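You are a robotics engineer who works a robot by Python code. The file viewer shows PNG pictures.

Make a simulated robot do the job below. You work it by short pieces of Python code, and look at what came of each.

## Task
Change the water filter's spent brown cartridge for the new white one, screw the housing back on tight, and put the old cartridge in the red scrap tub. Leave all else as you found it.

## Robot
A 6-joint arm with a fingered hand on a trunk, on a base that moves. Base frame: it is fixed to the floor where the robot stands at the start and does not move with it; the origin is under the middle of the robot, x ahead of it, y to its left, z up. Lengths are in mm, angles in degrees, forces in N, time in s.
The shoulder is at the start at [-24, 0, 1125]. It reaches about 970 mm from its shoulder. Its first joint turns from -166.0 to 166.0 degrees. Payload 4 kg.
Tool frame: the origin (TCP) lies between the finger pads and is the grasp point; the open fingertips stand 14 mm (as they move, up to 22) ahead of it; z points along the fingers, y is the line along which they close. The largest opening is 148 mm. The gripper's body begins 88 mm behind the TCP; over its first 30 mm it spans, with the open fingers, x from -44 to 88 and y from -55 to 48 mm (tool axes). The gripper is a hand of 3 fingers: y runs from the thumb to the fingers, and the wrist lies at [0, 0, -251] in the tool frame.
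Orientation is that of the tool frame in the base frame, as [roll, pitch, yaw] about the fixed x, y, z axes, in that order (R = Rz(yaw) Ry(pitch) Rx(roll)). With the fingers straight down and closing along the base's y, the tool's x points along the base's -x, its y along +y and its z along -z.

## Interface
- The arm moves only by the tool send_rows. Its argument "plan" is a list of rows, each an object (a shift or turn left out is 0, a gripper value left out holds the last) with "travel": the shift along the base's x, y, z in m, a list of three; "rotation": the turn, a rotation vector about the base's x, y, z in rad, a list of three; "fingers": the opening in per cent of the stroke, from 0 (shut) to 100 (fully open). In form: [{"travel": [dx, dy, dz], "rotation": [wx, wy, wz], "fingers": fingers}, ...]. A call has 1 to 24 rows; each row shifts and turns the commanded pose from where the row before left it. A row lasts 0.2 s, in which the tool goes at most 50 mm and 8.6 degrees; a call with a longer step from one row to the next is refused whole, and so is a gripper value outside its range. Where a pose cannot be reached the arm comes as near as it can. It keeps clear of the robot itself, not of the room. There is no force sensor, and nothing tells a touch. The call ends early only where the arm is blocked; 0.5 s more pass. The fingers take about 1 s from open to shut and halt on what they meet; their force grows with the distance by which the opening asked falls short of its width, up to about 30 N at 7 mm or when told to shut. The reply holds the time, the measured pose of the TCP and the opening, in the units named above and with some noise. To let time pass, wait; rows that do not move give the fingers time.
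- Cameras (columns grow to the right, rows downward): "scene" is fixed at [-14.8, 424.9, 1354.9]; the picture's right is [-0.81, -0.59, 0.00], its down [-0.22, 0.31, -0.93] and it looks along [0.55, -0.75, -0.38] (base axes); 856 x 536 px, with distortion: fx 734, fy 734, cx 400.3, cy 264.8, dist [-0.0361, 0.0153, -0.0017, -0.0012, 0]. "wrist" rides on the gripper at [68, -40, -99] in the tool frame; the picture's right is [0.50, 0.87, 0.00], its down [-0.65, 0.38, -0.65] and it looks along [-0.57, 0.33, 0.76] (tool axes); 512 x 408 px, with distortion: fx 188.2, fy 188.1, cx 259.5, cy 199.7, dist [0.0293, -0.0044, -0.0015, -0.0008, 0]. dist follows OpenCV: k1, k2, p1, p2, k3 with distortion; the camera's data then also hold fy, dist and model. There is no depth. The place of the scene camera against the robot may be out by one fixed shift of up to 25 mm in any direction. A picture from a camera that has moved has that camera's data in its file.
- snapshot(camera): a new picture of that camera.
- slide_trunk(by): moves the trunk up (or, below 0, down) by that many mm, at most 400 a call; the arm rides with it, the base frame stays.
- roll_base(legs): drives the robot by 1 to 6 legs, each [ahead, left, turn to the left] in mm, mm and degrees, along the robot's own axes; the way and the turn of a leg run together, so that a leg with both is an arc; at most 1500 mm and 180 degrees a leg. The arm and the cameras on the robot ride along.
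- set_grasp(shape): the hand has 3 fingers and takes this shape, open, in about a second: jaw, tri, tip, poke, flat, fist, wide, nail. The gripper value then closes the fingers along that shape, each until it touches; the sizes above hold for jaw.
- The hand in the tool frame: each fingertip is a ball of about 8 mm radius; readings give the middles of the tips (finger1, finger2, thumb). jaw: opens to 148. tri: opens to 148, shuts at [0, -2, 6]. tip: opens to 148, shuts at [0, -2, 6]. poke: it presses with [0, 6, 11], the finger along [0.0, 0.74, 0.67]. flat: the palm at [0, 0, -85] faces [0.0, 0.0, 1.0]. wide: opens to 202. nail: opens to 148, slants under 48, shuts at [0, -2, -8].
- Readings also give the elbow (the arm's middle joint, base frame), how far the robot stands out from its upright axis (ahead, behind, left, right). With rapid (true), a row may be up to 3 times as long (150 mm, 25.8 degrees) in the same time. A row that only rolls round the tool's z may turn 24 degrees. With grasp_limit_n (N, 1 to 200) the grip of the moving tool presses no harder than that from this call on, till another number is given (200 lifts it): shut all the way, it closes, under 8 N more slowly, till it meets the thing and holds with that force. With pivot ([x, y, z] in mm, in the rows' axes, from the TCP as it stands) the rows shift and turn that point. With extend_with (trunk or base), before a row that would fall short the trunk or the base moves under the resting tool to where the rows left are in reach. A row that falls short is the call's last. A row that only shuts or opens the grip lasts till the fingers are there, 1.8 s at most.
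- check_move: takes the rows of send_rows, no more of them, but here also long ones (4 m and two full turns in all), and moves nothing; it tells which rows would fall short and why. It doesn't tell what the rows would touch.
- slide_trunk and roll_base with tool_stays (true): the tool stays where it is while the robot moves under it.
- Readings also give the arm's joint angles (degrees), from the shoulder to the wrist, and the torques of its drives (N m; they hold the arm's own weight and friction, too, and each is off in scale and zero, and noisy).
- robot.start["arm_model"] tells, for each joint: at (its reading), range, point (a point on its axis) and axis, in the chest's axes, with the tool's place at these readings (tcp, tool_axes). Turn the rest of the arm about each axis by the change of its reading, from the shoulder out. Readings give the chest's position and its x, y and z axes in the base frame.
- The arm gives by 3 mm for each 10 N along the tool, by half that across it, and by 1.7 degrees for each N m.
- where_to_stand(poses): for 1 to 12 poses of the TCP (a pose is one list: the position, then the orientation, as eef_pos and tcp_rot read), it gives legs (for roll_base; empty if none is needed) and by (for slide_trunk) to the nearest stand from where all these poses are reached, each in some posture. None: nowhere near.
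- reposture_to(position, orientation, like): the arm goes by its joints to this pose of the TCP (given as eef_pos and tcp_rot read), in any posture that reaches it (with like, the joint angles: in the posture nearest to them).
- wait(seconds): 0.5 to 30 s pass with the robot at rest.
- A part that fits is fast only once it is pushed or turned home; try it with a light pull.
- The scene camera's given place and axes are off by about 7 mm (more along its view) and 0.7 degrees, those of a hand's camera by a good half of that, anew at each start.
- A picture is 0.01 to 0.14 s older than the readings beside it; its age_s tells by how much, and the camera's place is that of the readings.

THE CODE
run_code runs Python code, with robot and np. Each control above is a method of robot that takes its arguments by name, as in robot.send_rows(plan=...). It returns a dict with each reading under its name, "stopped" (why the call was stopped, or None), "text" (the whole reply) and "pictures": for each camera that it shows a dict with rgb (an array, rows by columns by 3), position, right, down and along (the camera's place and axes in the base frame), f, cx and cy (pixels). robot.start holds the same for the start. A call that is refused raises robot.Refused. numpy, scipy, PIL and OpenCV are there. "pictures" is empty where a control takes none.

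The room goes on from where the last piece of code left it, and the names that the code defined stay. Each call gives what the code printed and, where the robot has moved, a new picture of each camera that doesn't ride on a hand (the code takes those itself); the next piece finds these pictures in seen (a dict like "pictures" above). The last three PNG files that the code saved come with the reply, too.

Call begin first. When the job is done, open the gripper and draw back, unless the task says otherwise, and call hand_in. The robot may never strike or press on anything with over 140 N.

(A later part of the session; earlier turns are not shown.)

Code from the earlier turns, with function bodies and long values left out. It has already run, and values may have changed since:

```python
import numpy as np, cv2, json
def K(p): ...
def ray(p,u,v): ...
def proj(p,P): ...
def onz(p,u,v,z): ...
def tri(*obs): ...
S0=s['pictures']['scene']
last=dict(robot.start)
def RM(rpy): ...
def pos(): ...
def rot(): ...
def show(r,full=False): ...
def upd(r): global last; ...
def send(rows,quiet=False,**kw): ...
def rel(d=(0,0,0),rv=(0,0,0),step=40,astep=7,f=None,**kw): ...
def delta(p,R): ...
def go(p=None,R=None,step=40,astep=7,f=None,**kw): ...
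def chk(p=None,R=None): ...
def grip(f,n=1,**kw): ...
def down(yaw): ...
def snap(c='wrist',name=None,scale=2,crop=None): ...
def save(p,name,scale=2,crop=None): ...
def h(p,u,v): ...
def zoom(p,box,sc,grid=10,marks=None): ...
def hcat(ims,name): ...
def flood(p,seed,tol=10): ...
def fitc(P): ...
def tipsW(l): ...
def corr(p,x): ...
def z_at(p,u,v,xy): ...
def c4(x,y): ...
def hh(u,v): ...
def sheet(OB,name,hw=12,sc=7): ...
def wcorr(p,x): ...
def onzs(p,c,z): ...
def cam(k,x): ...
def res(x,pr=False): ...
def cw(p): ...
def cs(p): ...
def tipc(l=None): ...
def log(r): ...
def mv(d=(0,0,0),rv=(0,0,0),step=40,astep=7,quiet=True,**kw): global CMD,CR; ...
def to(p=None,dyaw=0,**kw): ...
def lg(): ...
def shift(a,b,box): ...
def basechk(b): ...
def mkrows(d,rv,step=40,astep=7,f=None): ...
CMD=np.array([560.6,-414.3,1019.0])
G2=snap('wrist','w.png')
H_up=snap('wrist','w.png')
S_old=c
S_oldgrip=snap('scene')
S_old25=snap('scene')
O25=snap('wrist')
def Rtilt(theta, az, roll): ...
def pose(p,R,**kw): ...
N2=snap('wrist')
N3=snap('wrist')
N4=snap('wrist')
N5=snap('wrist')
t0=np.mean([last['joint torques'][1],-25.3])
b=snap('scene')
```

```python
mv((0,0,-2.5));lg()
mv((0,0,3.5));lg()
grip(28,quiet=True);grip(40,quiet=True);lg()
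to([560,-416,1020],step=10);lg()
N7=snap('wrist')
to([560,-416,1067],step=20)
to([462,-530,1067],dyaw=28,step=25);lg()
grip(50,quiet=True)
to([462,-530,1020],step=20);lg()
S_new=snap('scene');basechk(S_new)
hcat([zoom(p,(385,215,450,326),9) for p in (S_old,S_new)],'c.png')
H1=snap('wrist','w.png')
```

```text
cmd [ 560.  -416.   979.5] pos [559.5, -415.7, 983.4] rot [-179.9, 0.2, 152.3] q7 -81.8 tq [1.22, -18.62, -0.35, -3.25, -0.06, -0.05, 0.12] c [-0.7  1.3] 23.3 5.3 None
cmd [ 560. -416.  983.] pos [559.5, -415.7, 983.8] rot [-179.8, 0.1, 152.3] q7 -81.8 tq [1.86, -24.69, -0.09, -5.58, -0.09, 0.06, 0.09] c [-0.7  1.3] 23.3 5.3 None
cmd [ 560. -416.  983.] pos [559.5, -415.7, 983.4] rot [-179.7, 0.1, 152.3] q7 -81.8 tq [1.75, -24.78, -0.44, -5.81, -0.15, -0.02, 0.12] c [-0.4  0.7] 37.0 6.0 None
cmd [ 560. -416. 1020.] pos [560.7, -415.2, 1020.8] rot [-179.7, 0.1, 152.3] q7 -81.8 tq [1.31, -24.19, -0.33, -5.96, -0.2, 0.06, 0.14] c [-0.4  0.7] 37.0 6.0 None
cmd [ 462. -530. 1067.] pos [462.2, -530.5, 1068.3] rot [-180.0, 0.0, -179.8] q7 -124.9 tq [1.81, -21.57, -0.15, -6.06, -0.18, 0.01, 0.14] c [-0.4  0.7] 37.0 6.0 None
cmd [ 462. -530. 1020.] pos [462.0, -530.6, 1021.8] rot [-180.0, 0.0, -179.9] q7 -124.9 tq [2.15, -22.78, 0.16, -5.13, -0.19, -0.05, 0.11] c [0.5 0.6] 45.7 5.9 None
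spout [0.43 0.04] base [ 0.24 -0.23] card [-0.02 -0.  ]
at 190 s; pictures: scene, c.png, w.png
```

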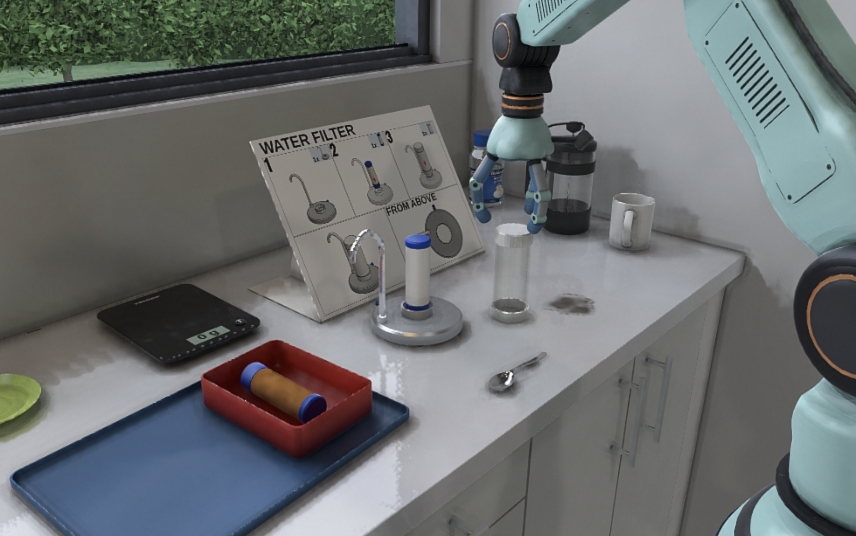

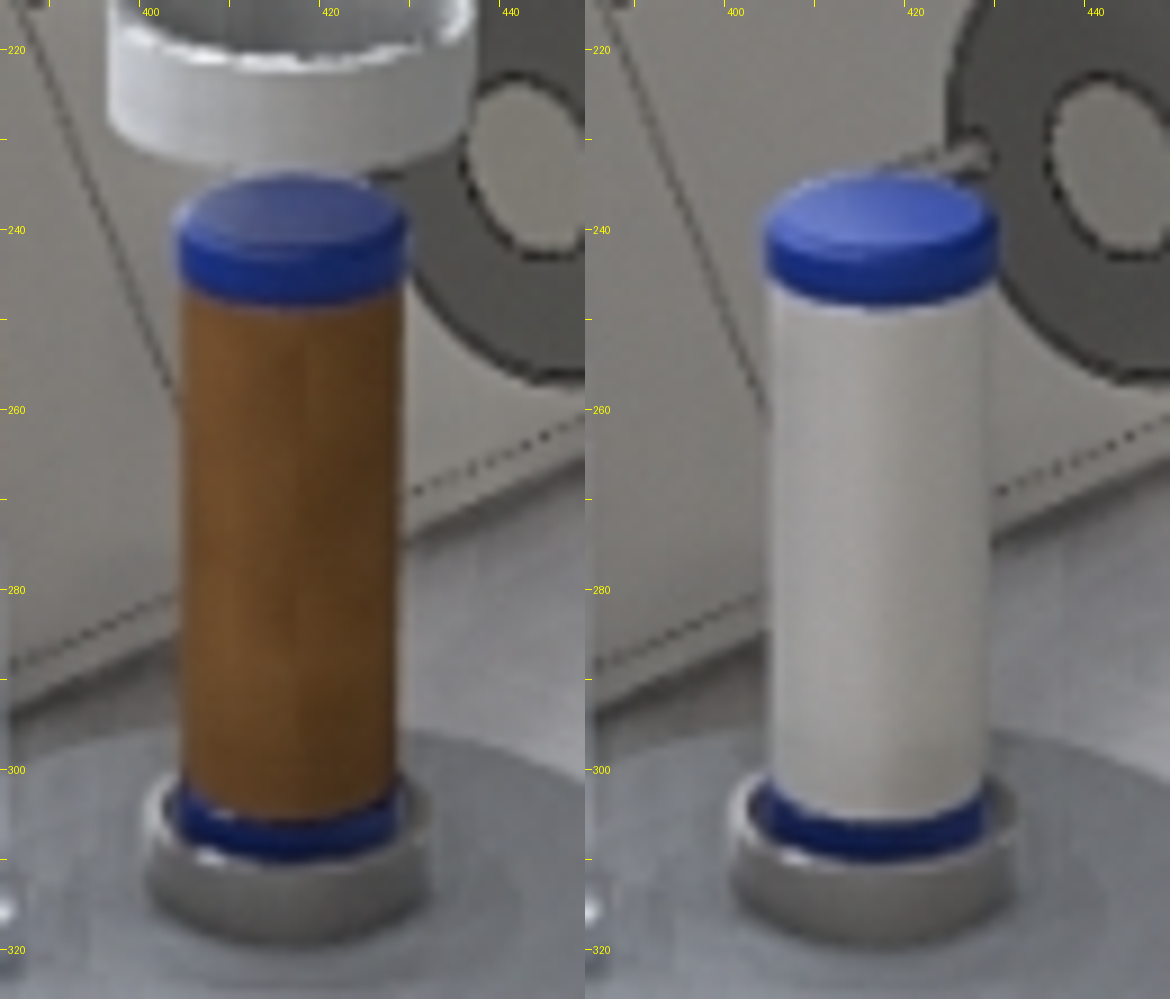

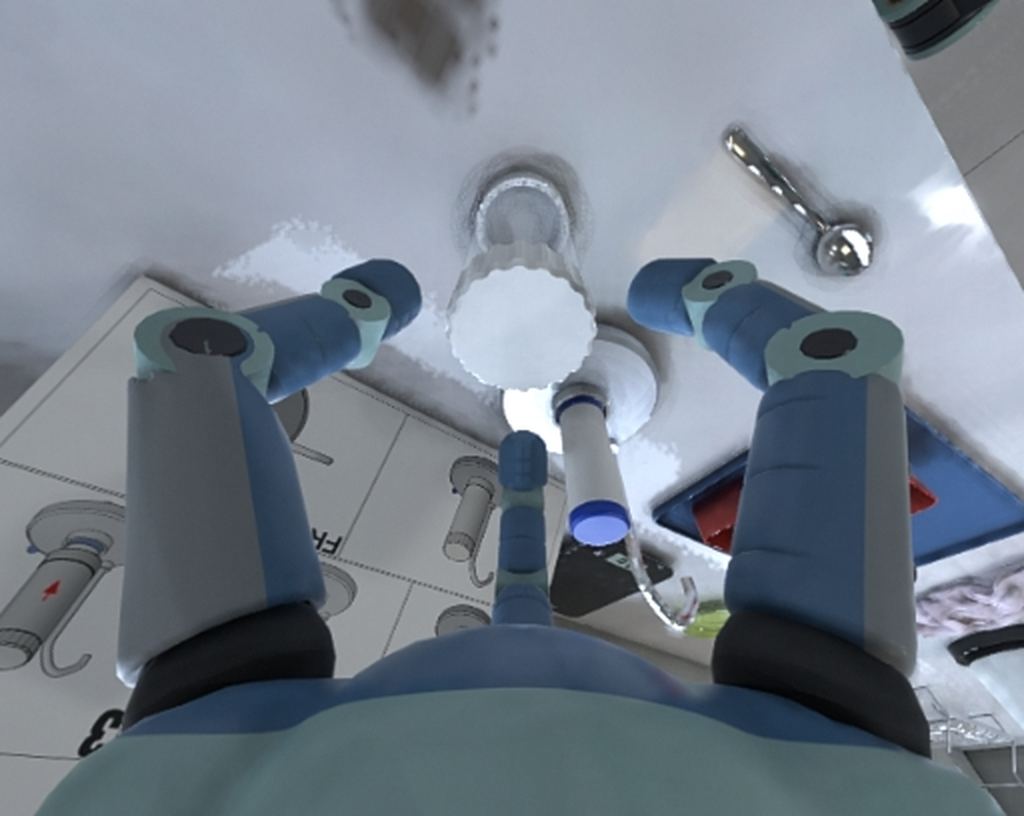

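```python
to([462.2,-530.3,988.3],step=10);lg()
grip(41,quiet=True);lg()
grip(0,quiet=True,grasp_limit_n=5);lg()
grip(0,2,quiet=True,grasp_limit_n=200);lg()
mv((0,0,10),step=4);lg()
to([462.2,-530.3,1150],step=25)
to([561.4,-414.8,1150.1],dyaw=28,step=20);lg()
H2=snap('wrist');b=snap('scene')
hcat([zoom(p,(205,70,315,230),6) for p in (H_up,H2)],'d.png')
hcat([zoom(p,(385,115,450,260),8) for p in (S_old,b)],'c.png')
```

```text
cmd [ 462.2 -530.3  988.3] pos [461.4, -530.1, 988.8] rot [-180.0, 0.0, -179.9] q7 -125.0 tq [2.64, -22.33, -0.31, -4.99, -0.12, -0.11, 0.09] c [0.5 0.6] 45.7 5.9 None
cmd [ 462.2 -530.3  988.3] pos [461.3, -530.2, 988.9] rot [-180.0, 0.0, -179.9] q7 -125.0 tq [2.6, -22.51, -0.05, -5.42, -0.22, -0.02, 0.09] c [-0.7 -0.1] 38.7 5.8 None
cmd [ 462.2 -530.3  988.3] pos [461.4, -530.2, 988.7] rot [-180.0, 0.0, -179.9] q7 -125.0 tq [2.36, -22.77, -0.21, -5.25, -0.18, -0.02, 0.11] c [-0.9 -0.2] 34.8 6.4 None
cmd [ 462.2 -530.3  988.3] pos [461.3, -530.2, 988.4] rot [-180.0, 0.0, -179.9] q7 -125.0 tq [2.42, -23.64, -0.34, -5.7, -0.14, -0.04, 0.13] c [-1.   0.2] 32.8 5.2 None
cmd [ 462.2 -530.3  998.3] pos [462.3, -529.7, 999.4] rot [-179.9, 0.0, -179.9] q7 -124.8 tq [2.61, -23.04, -0.24, -6.03, -0.11, 0.02, 0.08] c [-1.3  0.3] 33.0 5.4 None
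cmd [ 561.4 -414.8 1150.1] pos [560.2, -415.5, 1150.8] rot [-179.8, -0.2, -152.1] q7 -137.3 tq [2.37, -25.1, -0.27, -5.82, -0.08, -0.04, 0.07] c [-0.6  1. ] 33.6 5.2 None
at 199 s; pictures: scene, d.png, c.png
```

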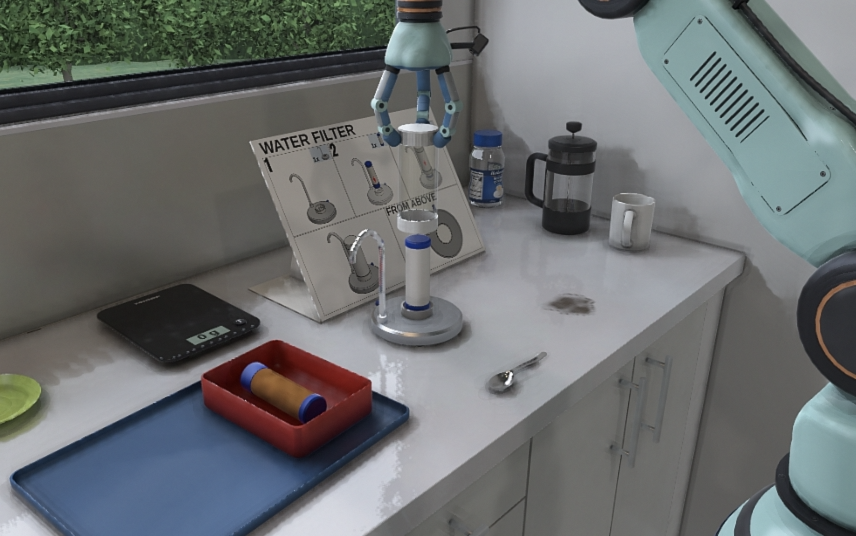

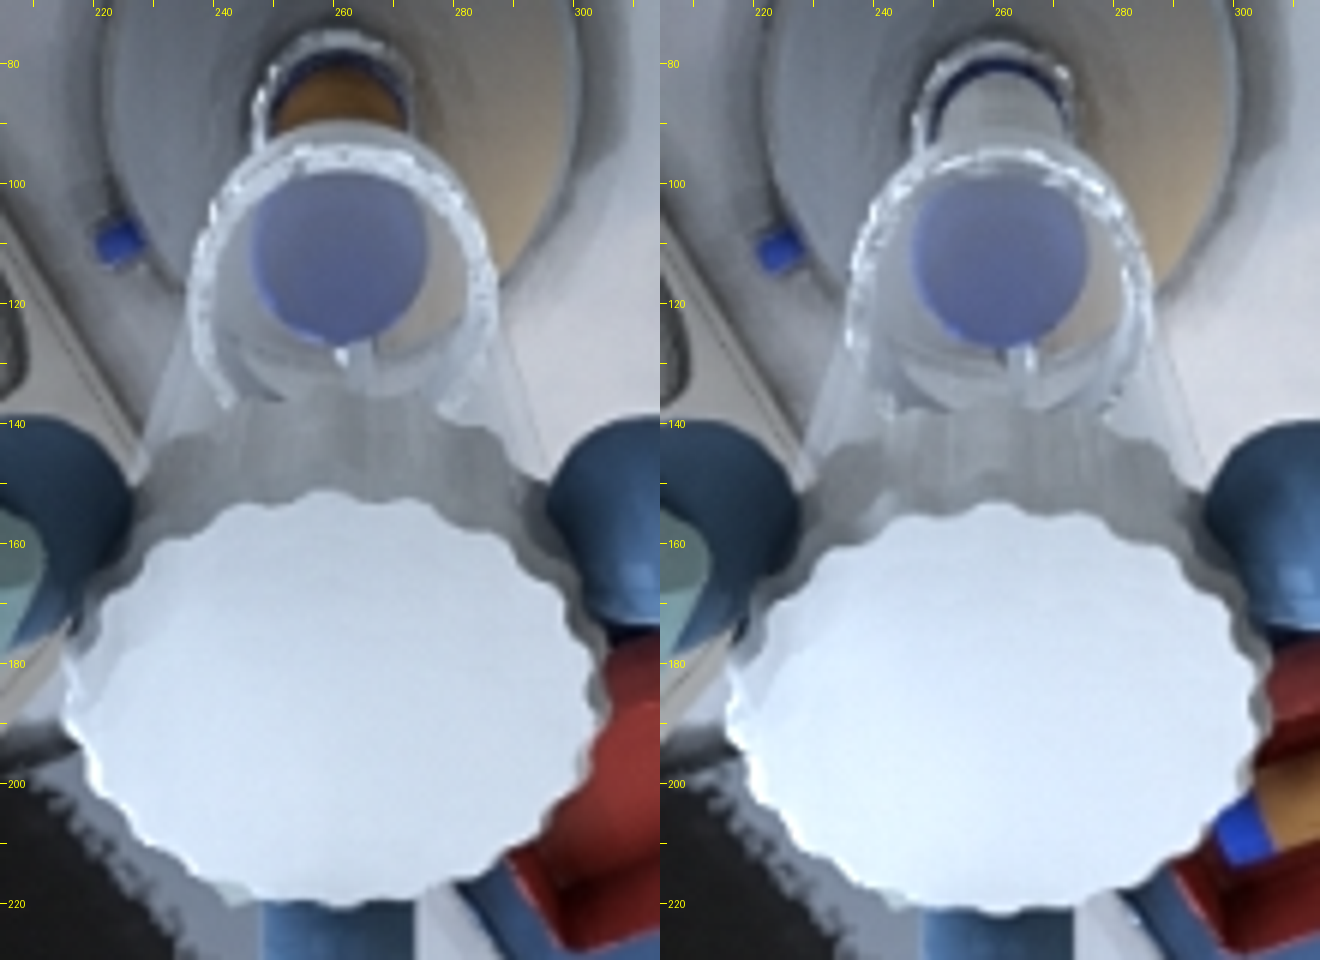

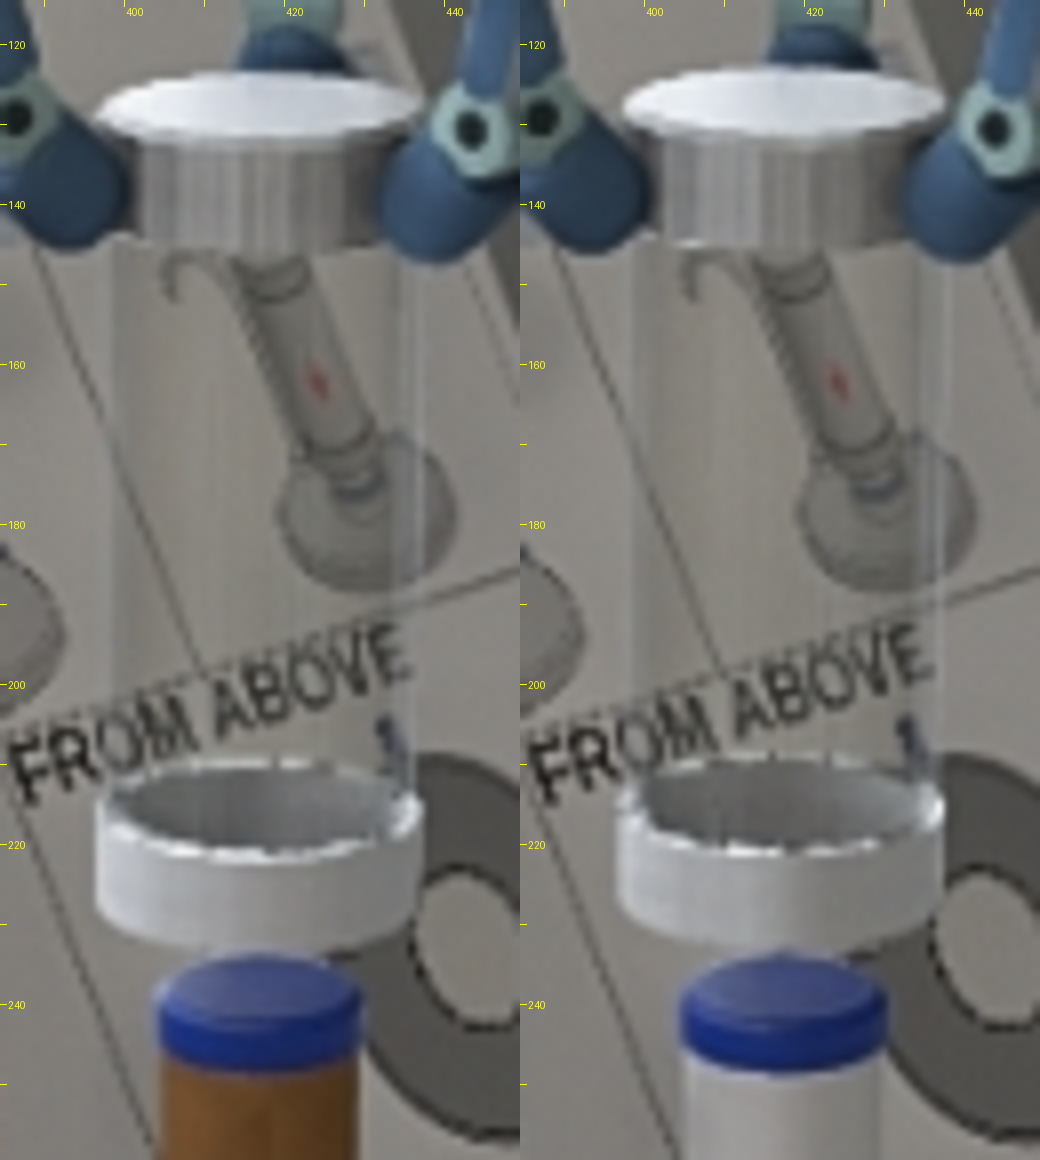

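```python
to([561.6,-414.6,1125],step=5);lg()
to([561.6,-414.6,1084],step=8);lg()
to([561.6,-414.6,1036],dyaw=21,step=8);lg()
a=snap('scene')
for i in range(14):
    mv((0,0,-1.5));lg()
    if last['joint torques'][1]>-22.8: break
b=snap('scene');basechk(b)
hcat([zoom(p,(385,195,450,330),8) for p in (S0,a,b)],'c.png')
```

```text
cmd [ 561.6 -414.6 1125. ] pos [560.9, -413.9, 1124.8] rot [-179.8, -0.2, -152.2] q7 -137.1 tq [1.89, -25.27, -0.17, -6.5, -0.08, 0.02, 0.11] c [-0.6  1. ] 33.6 5.2 None
cmd [ 561.6 -414.6 1084. ] pos [561.7, -412.3, 1085.2] rot [-179.8, -0.2, -152.2] q7 -137.1 tq [1.91, -25.33, 0.0, -6.05, -0.16, -0.09, 0.1] c [-1.1  0.7] 33.3 5.0 None
cmd [ 561.6 -414.6 1036. ] pos [560.8, -412.7, 1035.0] rot [179.9, -0.2, -131.1] q7 -158.2 tq [1.33, -25.75, -0.24, -6.06, -0.16, -0.08, 0.06] c [-1.1  0.7] 33.3 5.0 None
cmd [ 561.6 -414.6 1034.5] pos [561.7, -414.1, 1034.8] rot [-179.9, -0.1, -131.2] q7 -158.2 tq [1.67, -25.12, 0.02, -6.03, -0.14, -0.09, 0.13] c [-1.1  0.7] 33.3 5.0 None
cmd [ 561.6 -414.6 1033. ] pos [560.5, -414.8, 1032.7] rot [-179.9, -0.1, -131.2] q7 -158.2 tq [1.03, -24.61, -0.18, -6.16, -0.16, 0.01, 0.13] c [-1.1  0.7] 33.3 5.0 None
cmd [ 561.6 -414.6 1031.5] pos [561.8, -415.8, 1031.1] rot [-179.9, -0.1, -131.2] q7 -158.2 tq [1.83, -25.3, -0.07, -5.94, -0.14, -0.11, 0.17] c [-1.1  0.7] 33.3 5.0 None
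cmd [ 561.6 -414.6 1030. ] pos [561.6, -414.8, 1031.6] rot [-179.9, -0.1, -131.2] q7 -158.2 tq [1.64, -25.16, -0.42, -6.25, -0.18, -0.1, 0.11] c [-1.1  0.7] 33.3 5.0 None
cmd [ 561.6 -414.6 1028.5] pos [561.2, -414.7, 1029.1] rot [-179.9, -0.1, -131.2] q7 -158.2 tq [1.77, -25.42, 0.0, -6.04, -0.11, -0.04, 0.14] c [-1.1  0.7] 33.3 5.0 None
cmd [ 561.6 -414.6 1027. ] pos [561.8, -414.5, 1027.8] rot [-179.9, -0.1, -131.2] q7 -158.2 tq [1.65, -25.19, -0.22, -5.96, -0.12, -0.06, 0.11] c [-1.1  0.7] 33.3 5.0 None
cmd [ 561.6 -414.6 1025.5] pos [560.6, -413.4, 1026.6] rot [-179.9, -0.1, -131.2] q7 -158.2 tq [1.62, -25.71, -0.4, -5.85, -0.14, -0.07, 0.16] c [-1.1  0.7] 33.3 5.0 None
cmd [ 561.6 -414.6 1024. ] pos [560.4, -412.4, 1024.5] rot [-179.9, -0.1, -131.2] q7 -158.2 tq [1.76, -25.35, -0.01, -6.08, -0.14, 0.02, 0.07] c [-1.1  0.7] 33.3 5.0 None
cmd [ 561.6 -414.6 1022.5] pos [560.8, -412.8, 1024.5] rot [-179.9, -0.1, -131.2] q7 -158.2 tq [2.71, -23.38, -0.34, -5.81, -0.21, -0.21, 0.06] c [-0.5  0.3] 32.9 4.7 None
cmd [ 561.6 -414.6 1021. ] pos [562.4, -413.5, 1024.3] rot [-179.8, -0.1, -131.2] q7 -158.2 tq [2.68, -20.19, -0.25, -4.65, -0.28, -0.26, 0.07] c [-0.5  0.3] 32.9 4.7 None
spout [0.44 0.07] base [ 0.09 -0.24] card [-0.02  0.03]
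at 209 s; pictures: scene, c.png
```

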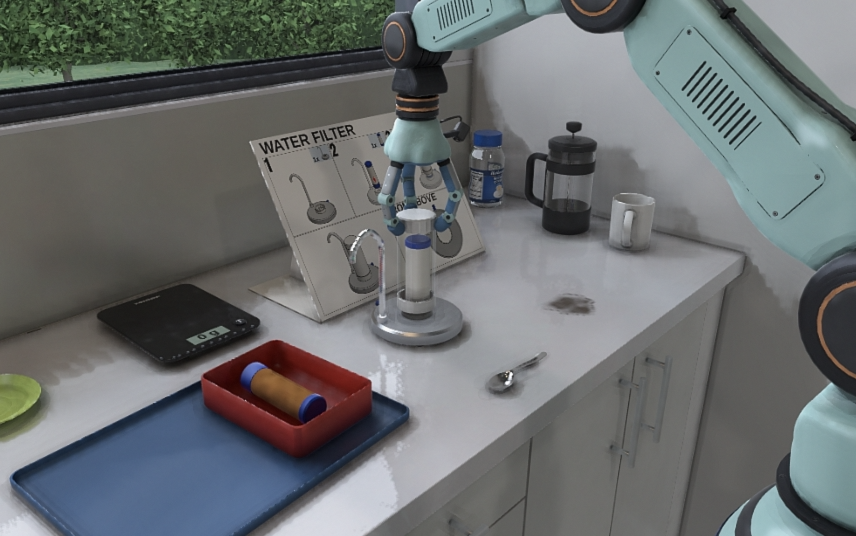

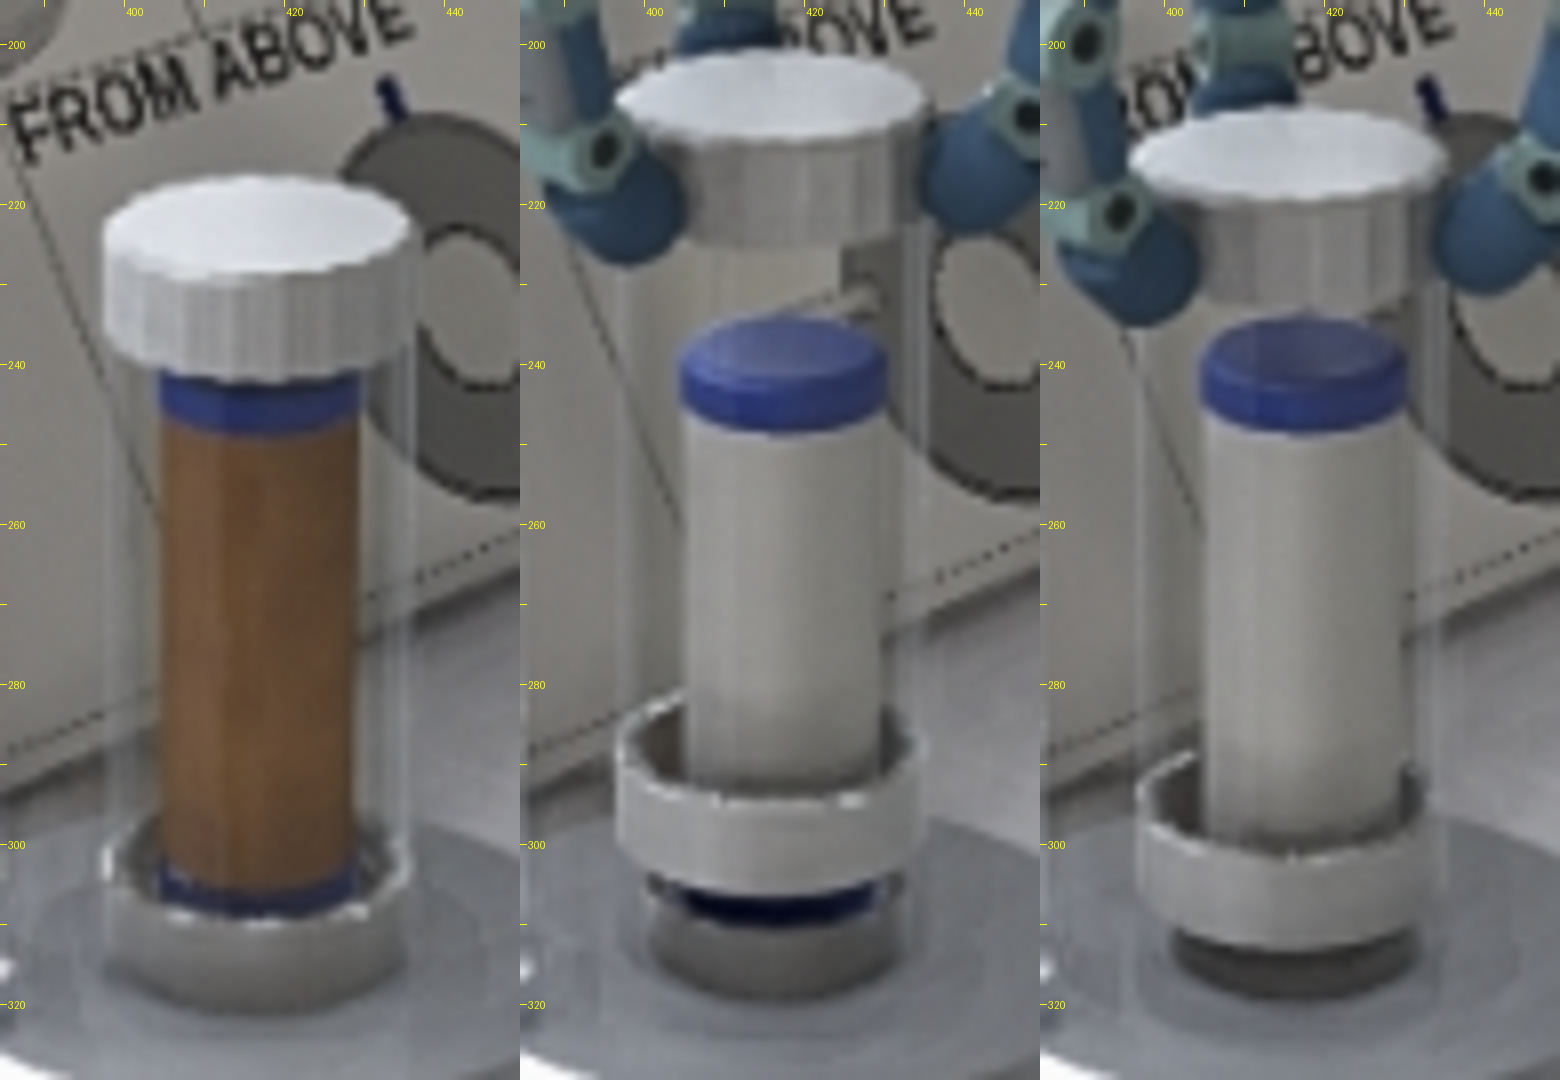

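```python
mv((0,0,5));lg()
mv((-1.5,-1.2,0));lg()
a=snap('scene');H3=snap('wrist')
hcat([zoom(p,(390,280,445,326),14) for p in (S0,a)],'c.png')
def circ(c,r,z,n=60): 
    t=np.linspace(0,2*np.pi,n,endpoint=False); return np.c_[c[0]+r*np.cos(t),c[1]+r*np.sin(t),np.full(n,z)]
hcat([zoom(p,(200,30,325,160),7) for p in (G2,H3)],'d.png')
```

```text
cmd [ 561.6 -414.6 1026. ] pos [560.9, -414.2, 1025.8] rot [-179.9, -0.1, -131.2] q7 -158.2 tq [2.12, -25.17, -0.43, -6.1, -0.12, 0.01, 0.07] c [-0.8  0.5] 33.1 5.0 None
cmd [ 560.1 -415.8 1026. ] pos [559.7, -416.1, 1027.1] rot [-179.9, -0.1, -131.2] q7 -158.5 tq [2.21, -25.95, -0.05, -5.86, -0.08, -0.09, 0.06] c [-0.8  0.5] 33.1 5.0 None
at 210 s; pictures: scene, c.png, d.png
```

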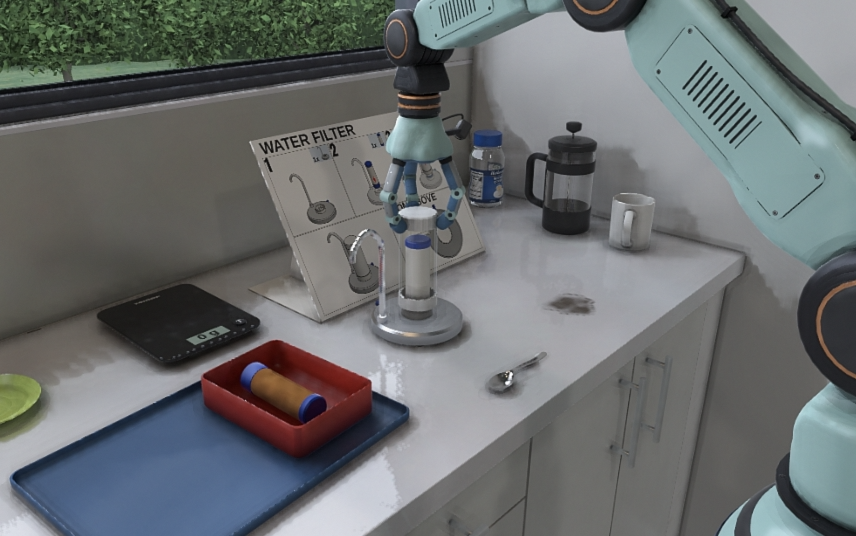

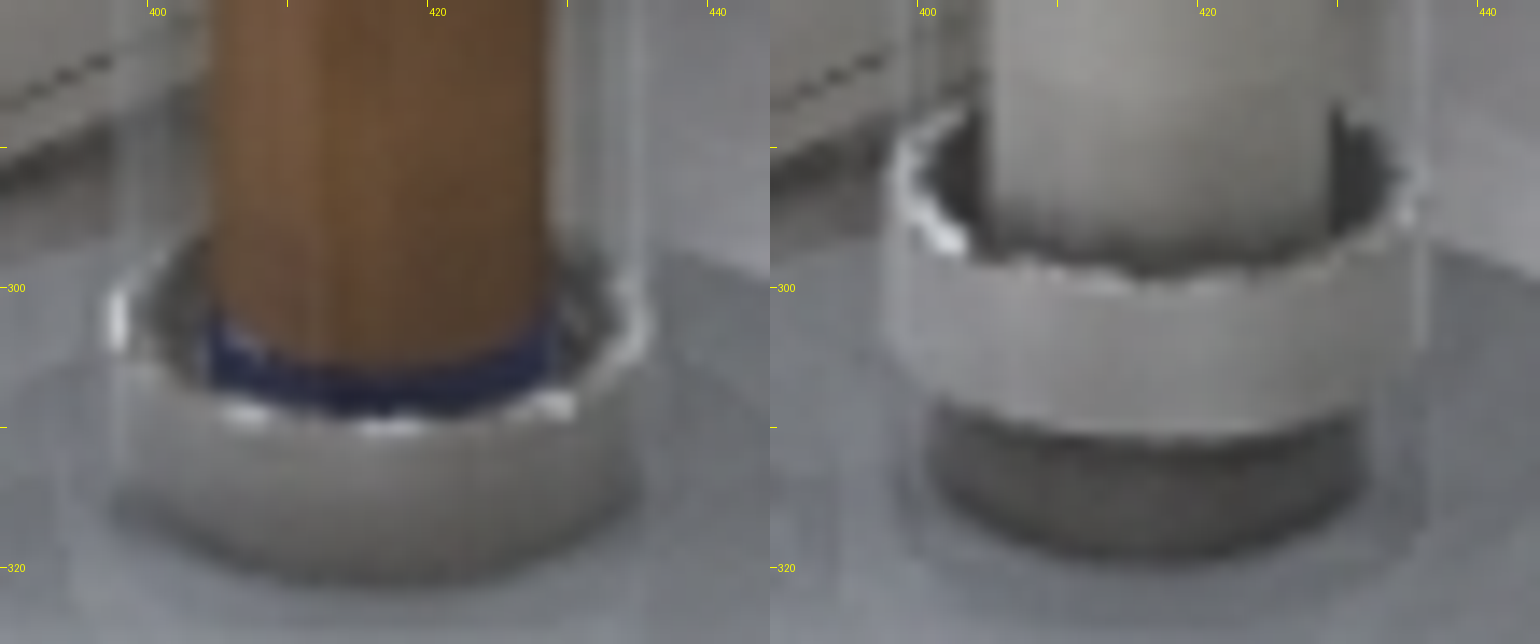

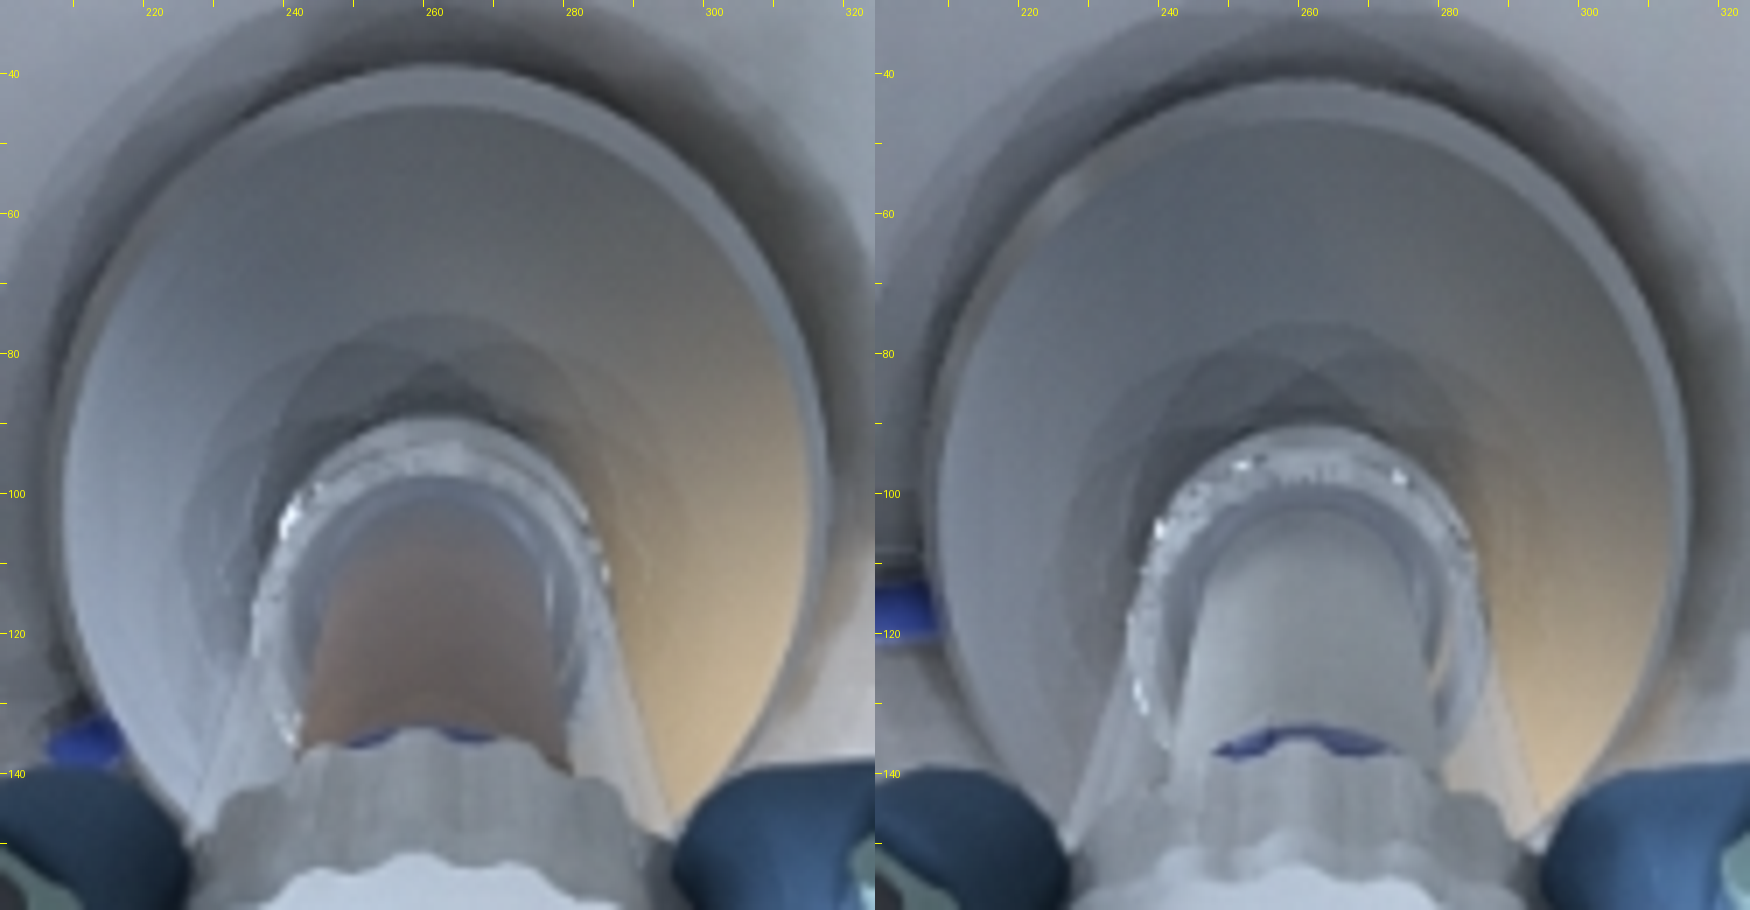

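```python
mv((0.8,0.1,0))
for i in range(8):
    mv((0,0,-1.5));lg()
    if last['joint torques'][1]>-22.8: break
b=snap('scene');basechk(b)
hcat([zoom(p,(385,195,450,330),8) for p in (S0,a,b)],'c.png')
```

```text
cmd [ 560.9 -415.7 1024.5] pos [561.6, -414.7, 1024.8] rot [-179.9, -0.1, -131.2] q7 -158.4 tq [1.77, -25.28, -0.34, -6.08, -0.12, -0.05, 0.12] c [-0.8  0.5] 33.1 5.0 None
cmd [ 560.9 -415.7 1023. ] pos [561.2, -415.2, 1023.6] rot [-179.9, -0.1, -131.2] q7 -158.4 tq [1.88, -25.26, -0.17, -5.8, -0.1, -0.08, 0.11] c [-0.8  0.5] 33.1 5.0 None
cmd [ 560.9 -415.7 1021.5] pos [560.1, -415.7, 1021.3] rot [-179.9, -0.1, -131.2] q7 -158.3 tq [1.17, -24.96, -0.41, -5.69, -0.12, 0.04, 0.14] c [-0.8  0.5] 33.1 5.0 None
cmd [ 560.9 -415.7 1020. ] pos [560.9, -415.4, 1020.5] rot [-179.9, -0.2, -131.2] q7 -158.3 tq [1.46, -25.72, -0.19, -5.6, -0.09, -0.02, 0.11] c [-1.   0.7] 33.3 4.9 None
cmd [ 560.9 -415.7 1018.5] pos [560.6, -414.9, 1018.1] rot [-179.9, -0.2, -131.2] q7 -158.3 tq [1.33, -26.2, -0.46, -6.15, -0.19, -0.14, 0.11] c [-1.   0.7] 33.3 4.9 None
cmd [ 560.9 -415.7 1017. ] pos [560.6, -414.9, 1018.0] rot [-179.8, -0.2, -131.2] q7 -158.3 tq [1.94, -24.92, 0.11, -5.78, -0.07, -0.13, 0.08] c [-1.   0.7] 33.3 4.9 None
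cmd [ 560.9 -415.7 1015.5] pos [560.6, -414.9, 1017.8] rot [-179.8, -0.2, -131.2] q7 -158.3 tq [1.76, -21.57, -0.18, -4.44, -0.14, -0.1, 0.11] c [-1.   0.7] 33.3 4.9 None
spout [0.44 0.12] base [ 0.11 -0.24] card [-0.03  0.02]
at 214 s; pictures: scene, c.png
```

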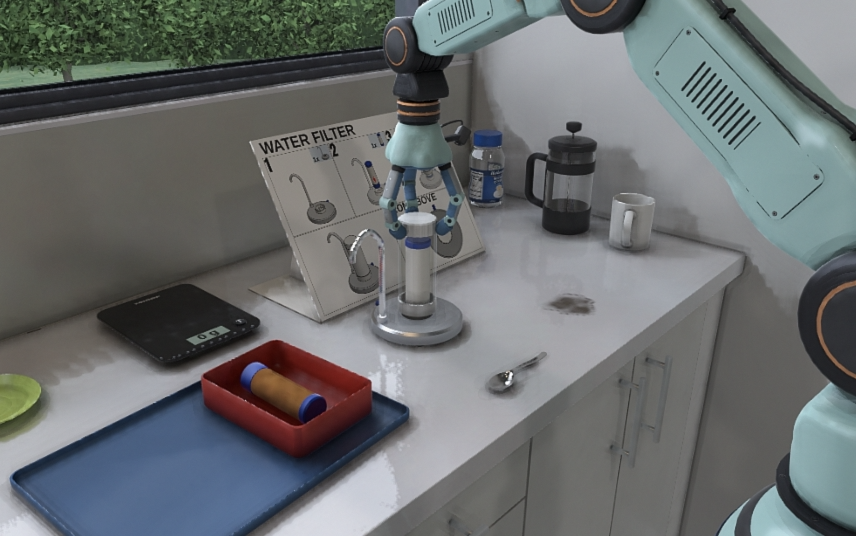

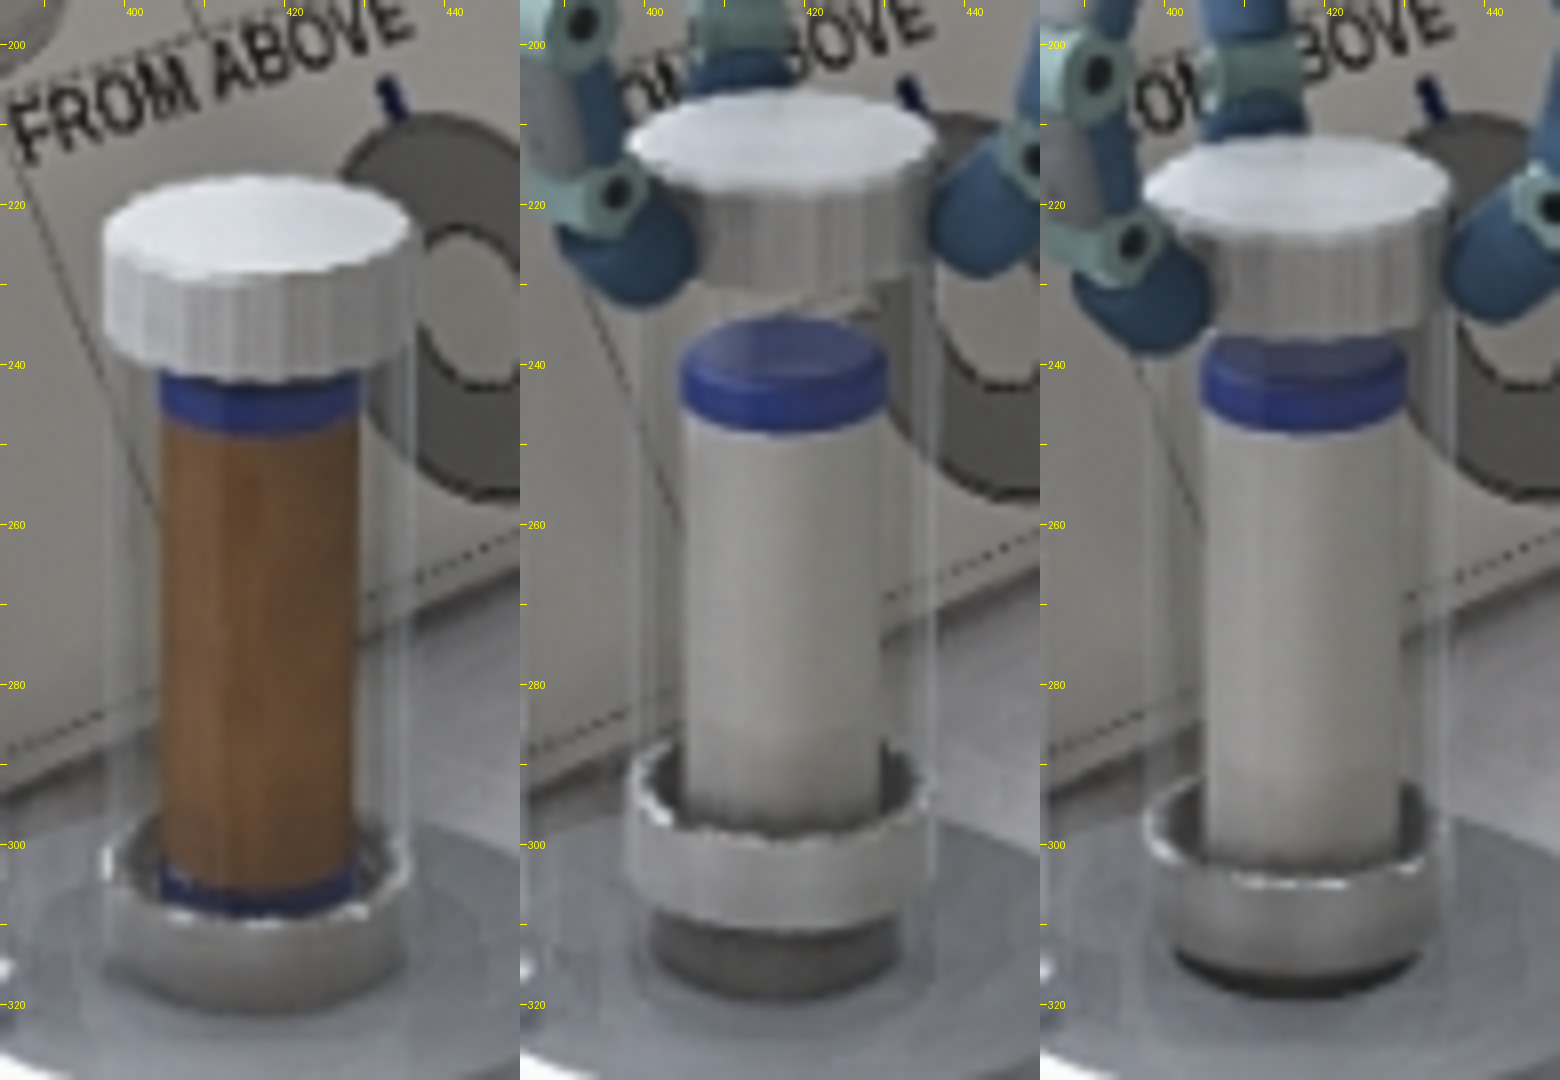

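```python
AXC=np.array([561.5,-414.5])
def screw(deg,dz,astep=7.5):
    o=CMD[:2]-AXC; c,s_=np.cos(np.radians(deg)),np.sin(np.radians(deg))
    n=AXC+np.array([c*o[0]-s_*o[1],s_*o[0]+c*o[1]])
    d=np.round(np.r_[n-CMD[:2],dz],1)
    return mv(d,(0,0,deg),astep=astep)
on=0
for i in range(15):
    dz=-0.2 if last['joint torques'][1]<-20.5 else 0.0
    screw(-20.9,dz); on+=20.9; print(round(on),end=' ');lg()
    if abs(last['joint torques'][6]-0.11)>0.25: break
b=snap('scene');basechk(b)
hcat([zoom(p,(385,195,450,330),8) for p in (S0,b)],'c.png')
```

```text
21 cmd [ 560.5 -415.4 1015.3] pos [560.3, -414.4, 1017.6] rot [-180.0, 0.0, -151.7] q7 -137.7 tq [1.24, -21.31, -0.16, -4.26, 0.25, 0.29, 0.11] c [-1.   0.7] 33.3 4.9 None
42 cmd [ 560.2 -415.  1015.1] pos [560.7, -413.7, 1018.0] rot [-179.7, -0.2, -172.8] q7 -116.6 tq [0.64, -21.5, -0.11, -3.86, 0.34, 0.44, 0.08] c [-1.1 -0.6] 33.9 5.1 None
63 cmd [ 560.1 -414.5 1014.9] pos [560.7, -413.6, 1017.8] rot [-179.8, -0.1, 166.8] q7 -96.1 tq [2.12, -21.02, -0.2, -3.89, -0.1, 0.63, 0.2] c [-0.8  0.2] 33.3 5.1 None
84 cmd [ 560.2 -414.  1014.7] pos [561.1, -413.3, 1017.7] rot [-179.6, 0.0, 145.7] q7 -74.8 tq [0.17, -21.75, -0.24, -3.95, 0.3, 0.37, 0.14] c [-0.8  0.2] 33.3 5.1 None
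104 cmd [ 560.5 -413.6 1014.5] pos [561.0, -413.3, 1018.3] rot [-179.8, -0.1, 124.6] q7 -54.0 tq [0.68, -21.96, -0.08, -4.24, 0.32, 0.49, 0.08] c [-0.8  0.2] 33.3 5.1 None
125 cmd [ 560.9 -413.3 1014.3] pos [561.1, -413.1, 1018.0] rot [-180.0, 0.1, 103.7] q7 -33.0 tq [-0.61, -22.1, -0.21, -3.23, 0.74, 0.75, 0.11] c [-0.8  0.2] 33.3 5.1 None
146 cmd [ 561.4 -413.2 1014.1] pos [561.5, -413.3, 1017.9] rot [-179.8, -0.2, 82.7] q7 -12.2 tq [0.93, -22.49, -0.08, -3.92, 0.46, 0.37, 0.08] c [-0.8  0.2] 33.3 5.1 None
167 cmd [ 561.9 -413.2 1013.9] pos [562.6, -414.1, 1017.1] rot [179.9, 0.0, 61.7] q7 8.6 tq [0.47, -22.05, -0.11, -4.1, 0.45, 0.33, 0.17] c [-0.8  0.2] 33.3 5.1 None
188 cmd [ 562.3 -413.4 1013.7] pos [562.9, -414.2, 1017.0] rot [-179.9, 0.0, 40.9] q7 29.6 tq [-0.37, -22.22, -0.06, -4.78, 0.87, 0.19, 0.11] c [-0.8  0.2] 33.3 5.1 None
209 cmd [ 562.6 -413.8 1013.5] pos [562.5, -415.3, 1015.9] rot [-179.7, -0.1, 19.9] q7 50.2 tq [-0.71, -23.19, -0.4, -4.97, 0.56, -0.29, 0.22] c [-0.8  0.2] 33.3 5.1 None
230 cmd [ 562.8 -414.2 1013.3] pos [562.5, -415.3, 1015.7] rot [-180.0, -0.2, -0.9] q7 71.4 tq [-1.05, -22.09, -0.23, -4.61, 0.76, 0.0, 0.17] c [-0.8  0.2] 33.3 5.1 None
251 cmd [ 562.8 -414.7 1013.1] pos [562.4, -415.6, 1015.4] rot [-179.7, 0.0, -21.8] q7 92.0 tq [-1.14, -21.73, -0.35, -3.94, 0.77, -0.09, 0.22] c [-0.8  0.2] 33.3 5.1 None
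272 cmd [ 562.6 -415.2 1012.9] pos [562.1, -415.6, 1016.0] rot [-179.8, -0.1, -42.6] q7 112.9 tq [-0.01, -22.86, -0.18, -5.59, 0.43, -0.49, 0.14] c [-0.8  0.2] 33.3 5.1 None
293 cmd [ 562.3 -415.5 1012.7] pos [561.9, -415.7, 1015.8] rot [-179.8, -0.1, -63.5] q7 133.9 tq [0.41, -22.68, -0.48, -5.64, 0.42, -0.49, 0.18] c [-0.8  0.2] 33.3 5.1 None
314 cmd [ 561.9 -415.7 1012.5] pos [562.0, -416.4, 1016.0] rot [-179.7, -0.2, -84.6] q7 154.8 tq [1.55, -22.22, -0.48, -4.78, -0.22, -0.25, 0.13] c [-0.8  0.2] 33.3 5.1 None
spout [0.44 0.04] base [ 0.05 -0.27] card [-0.02  0.02]
at 228 s; pictures: scene, c.png
```

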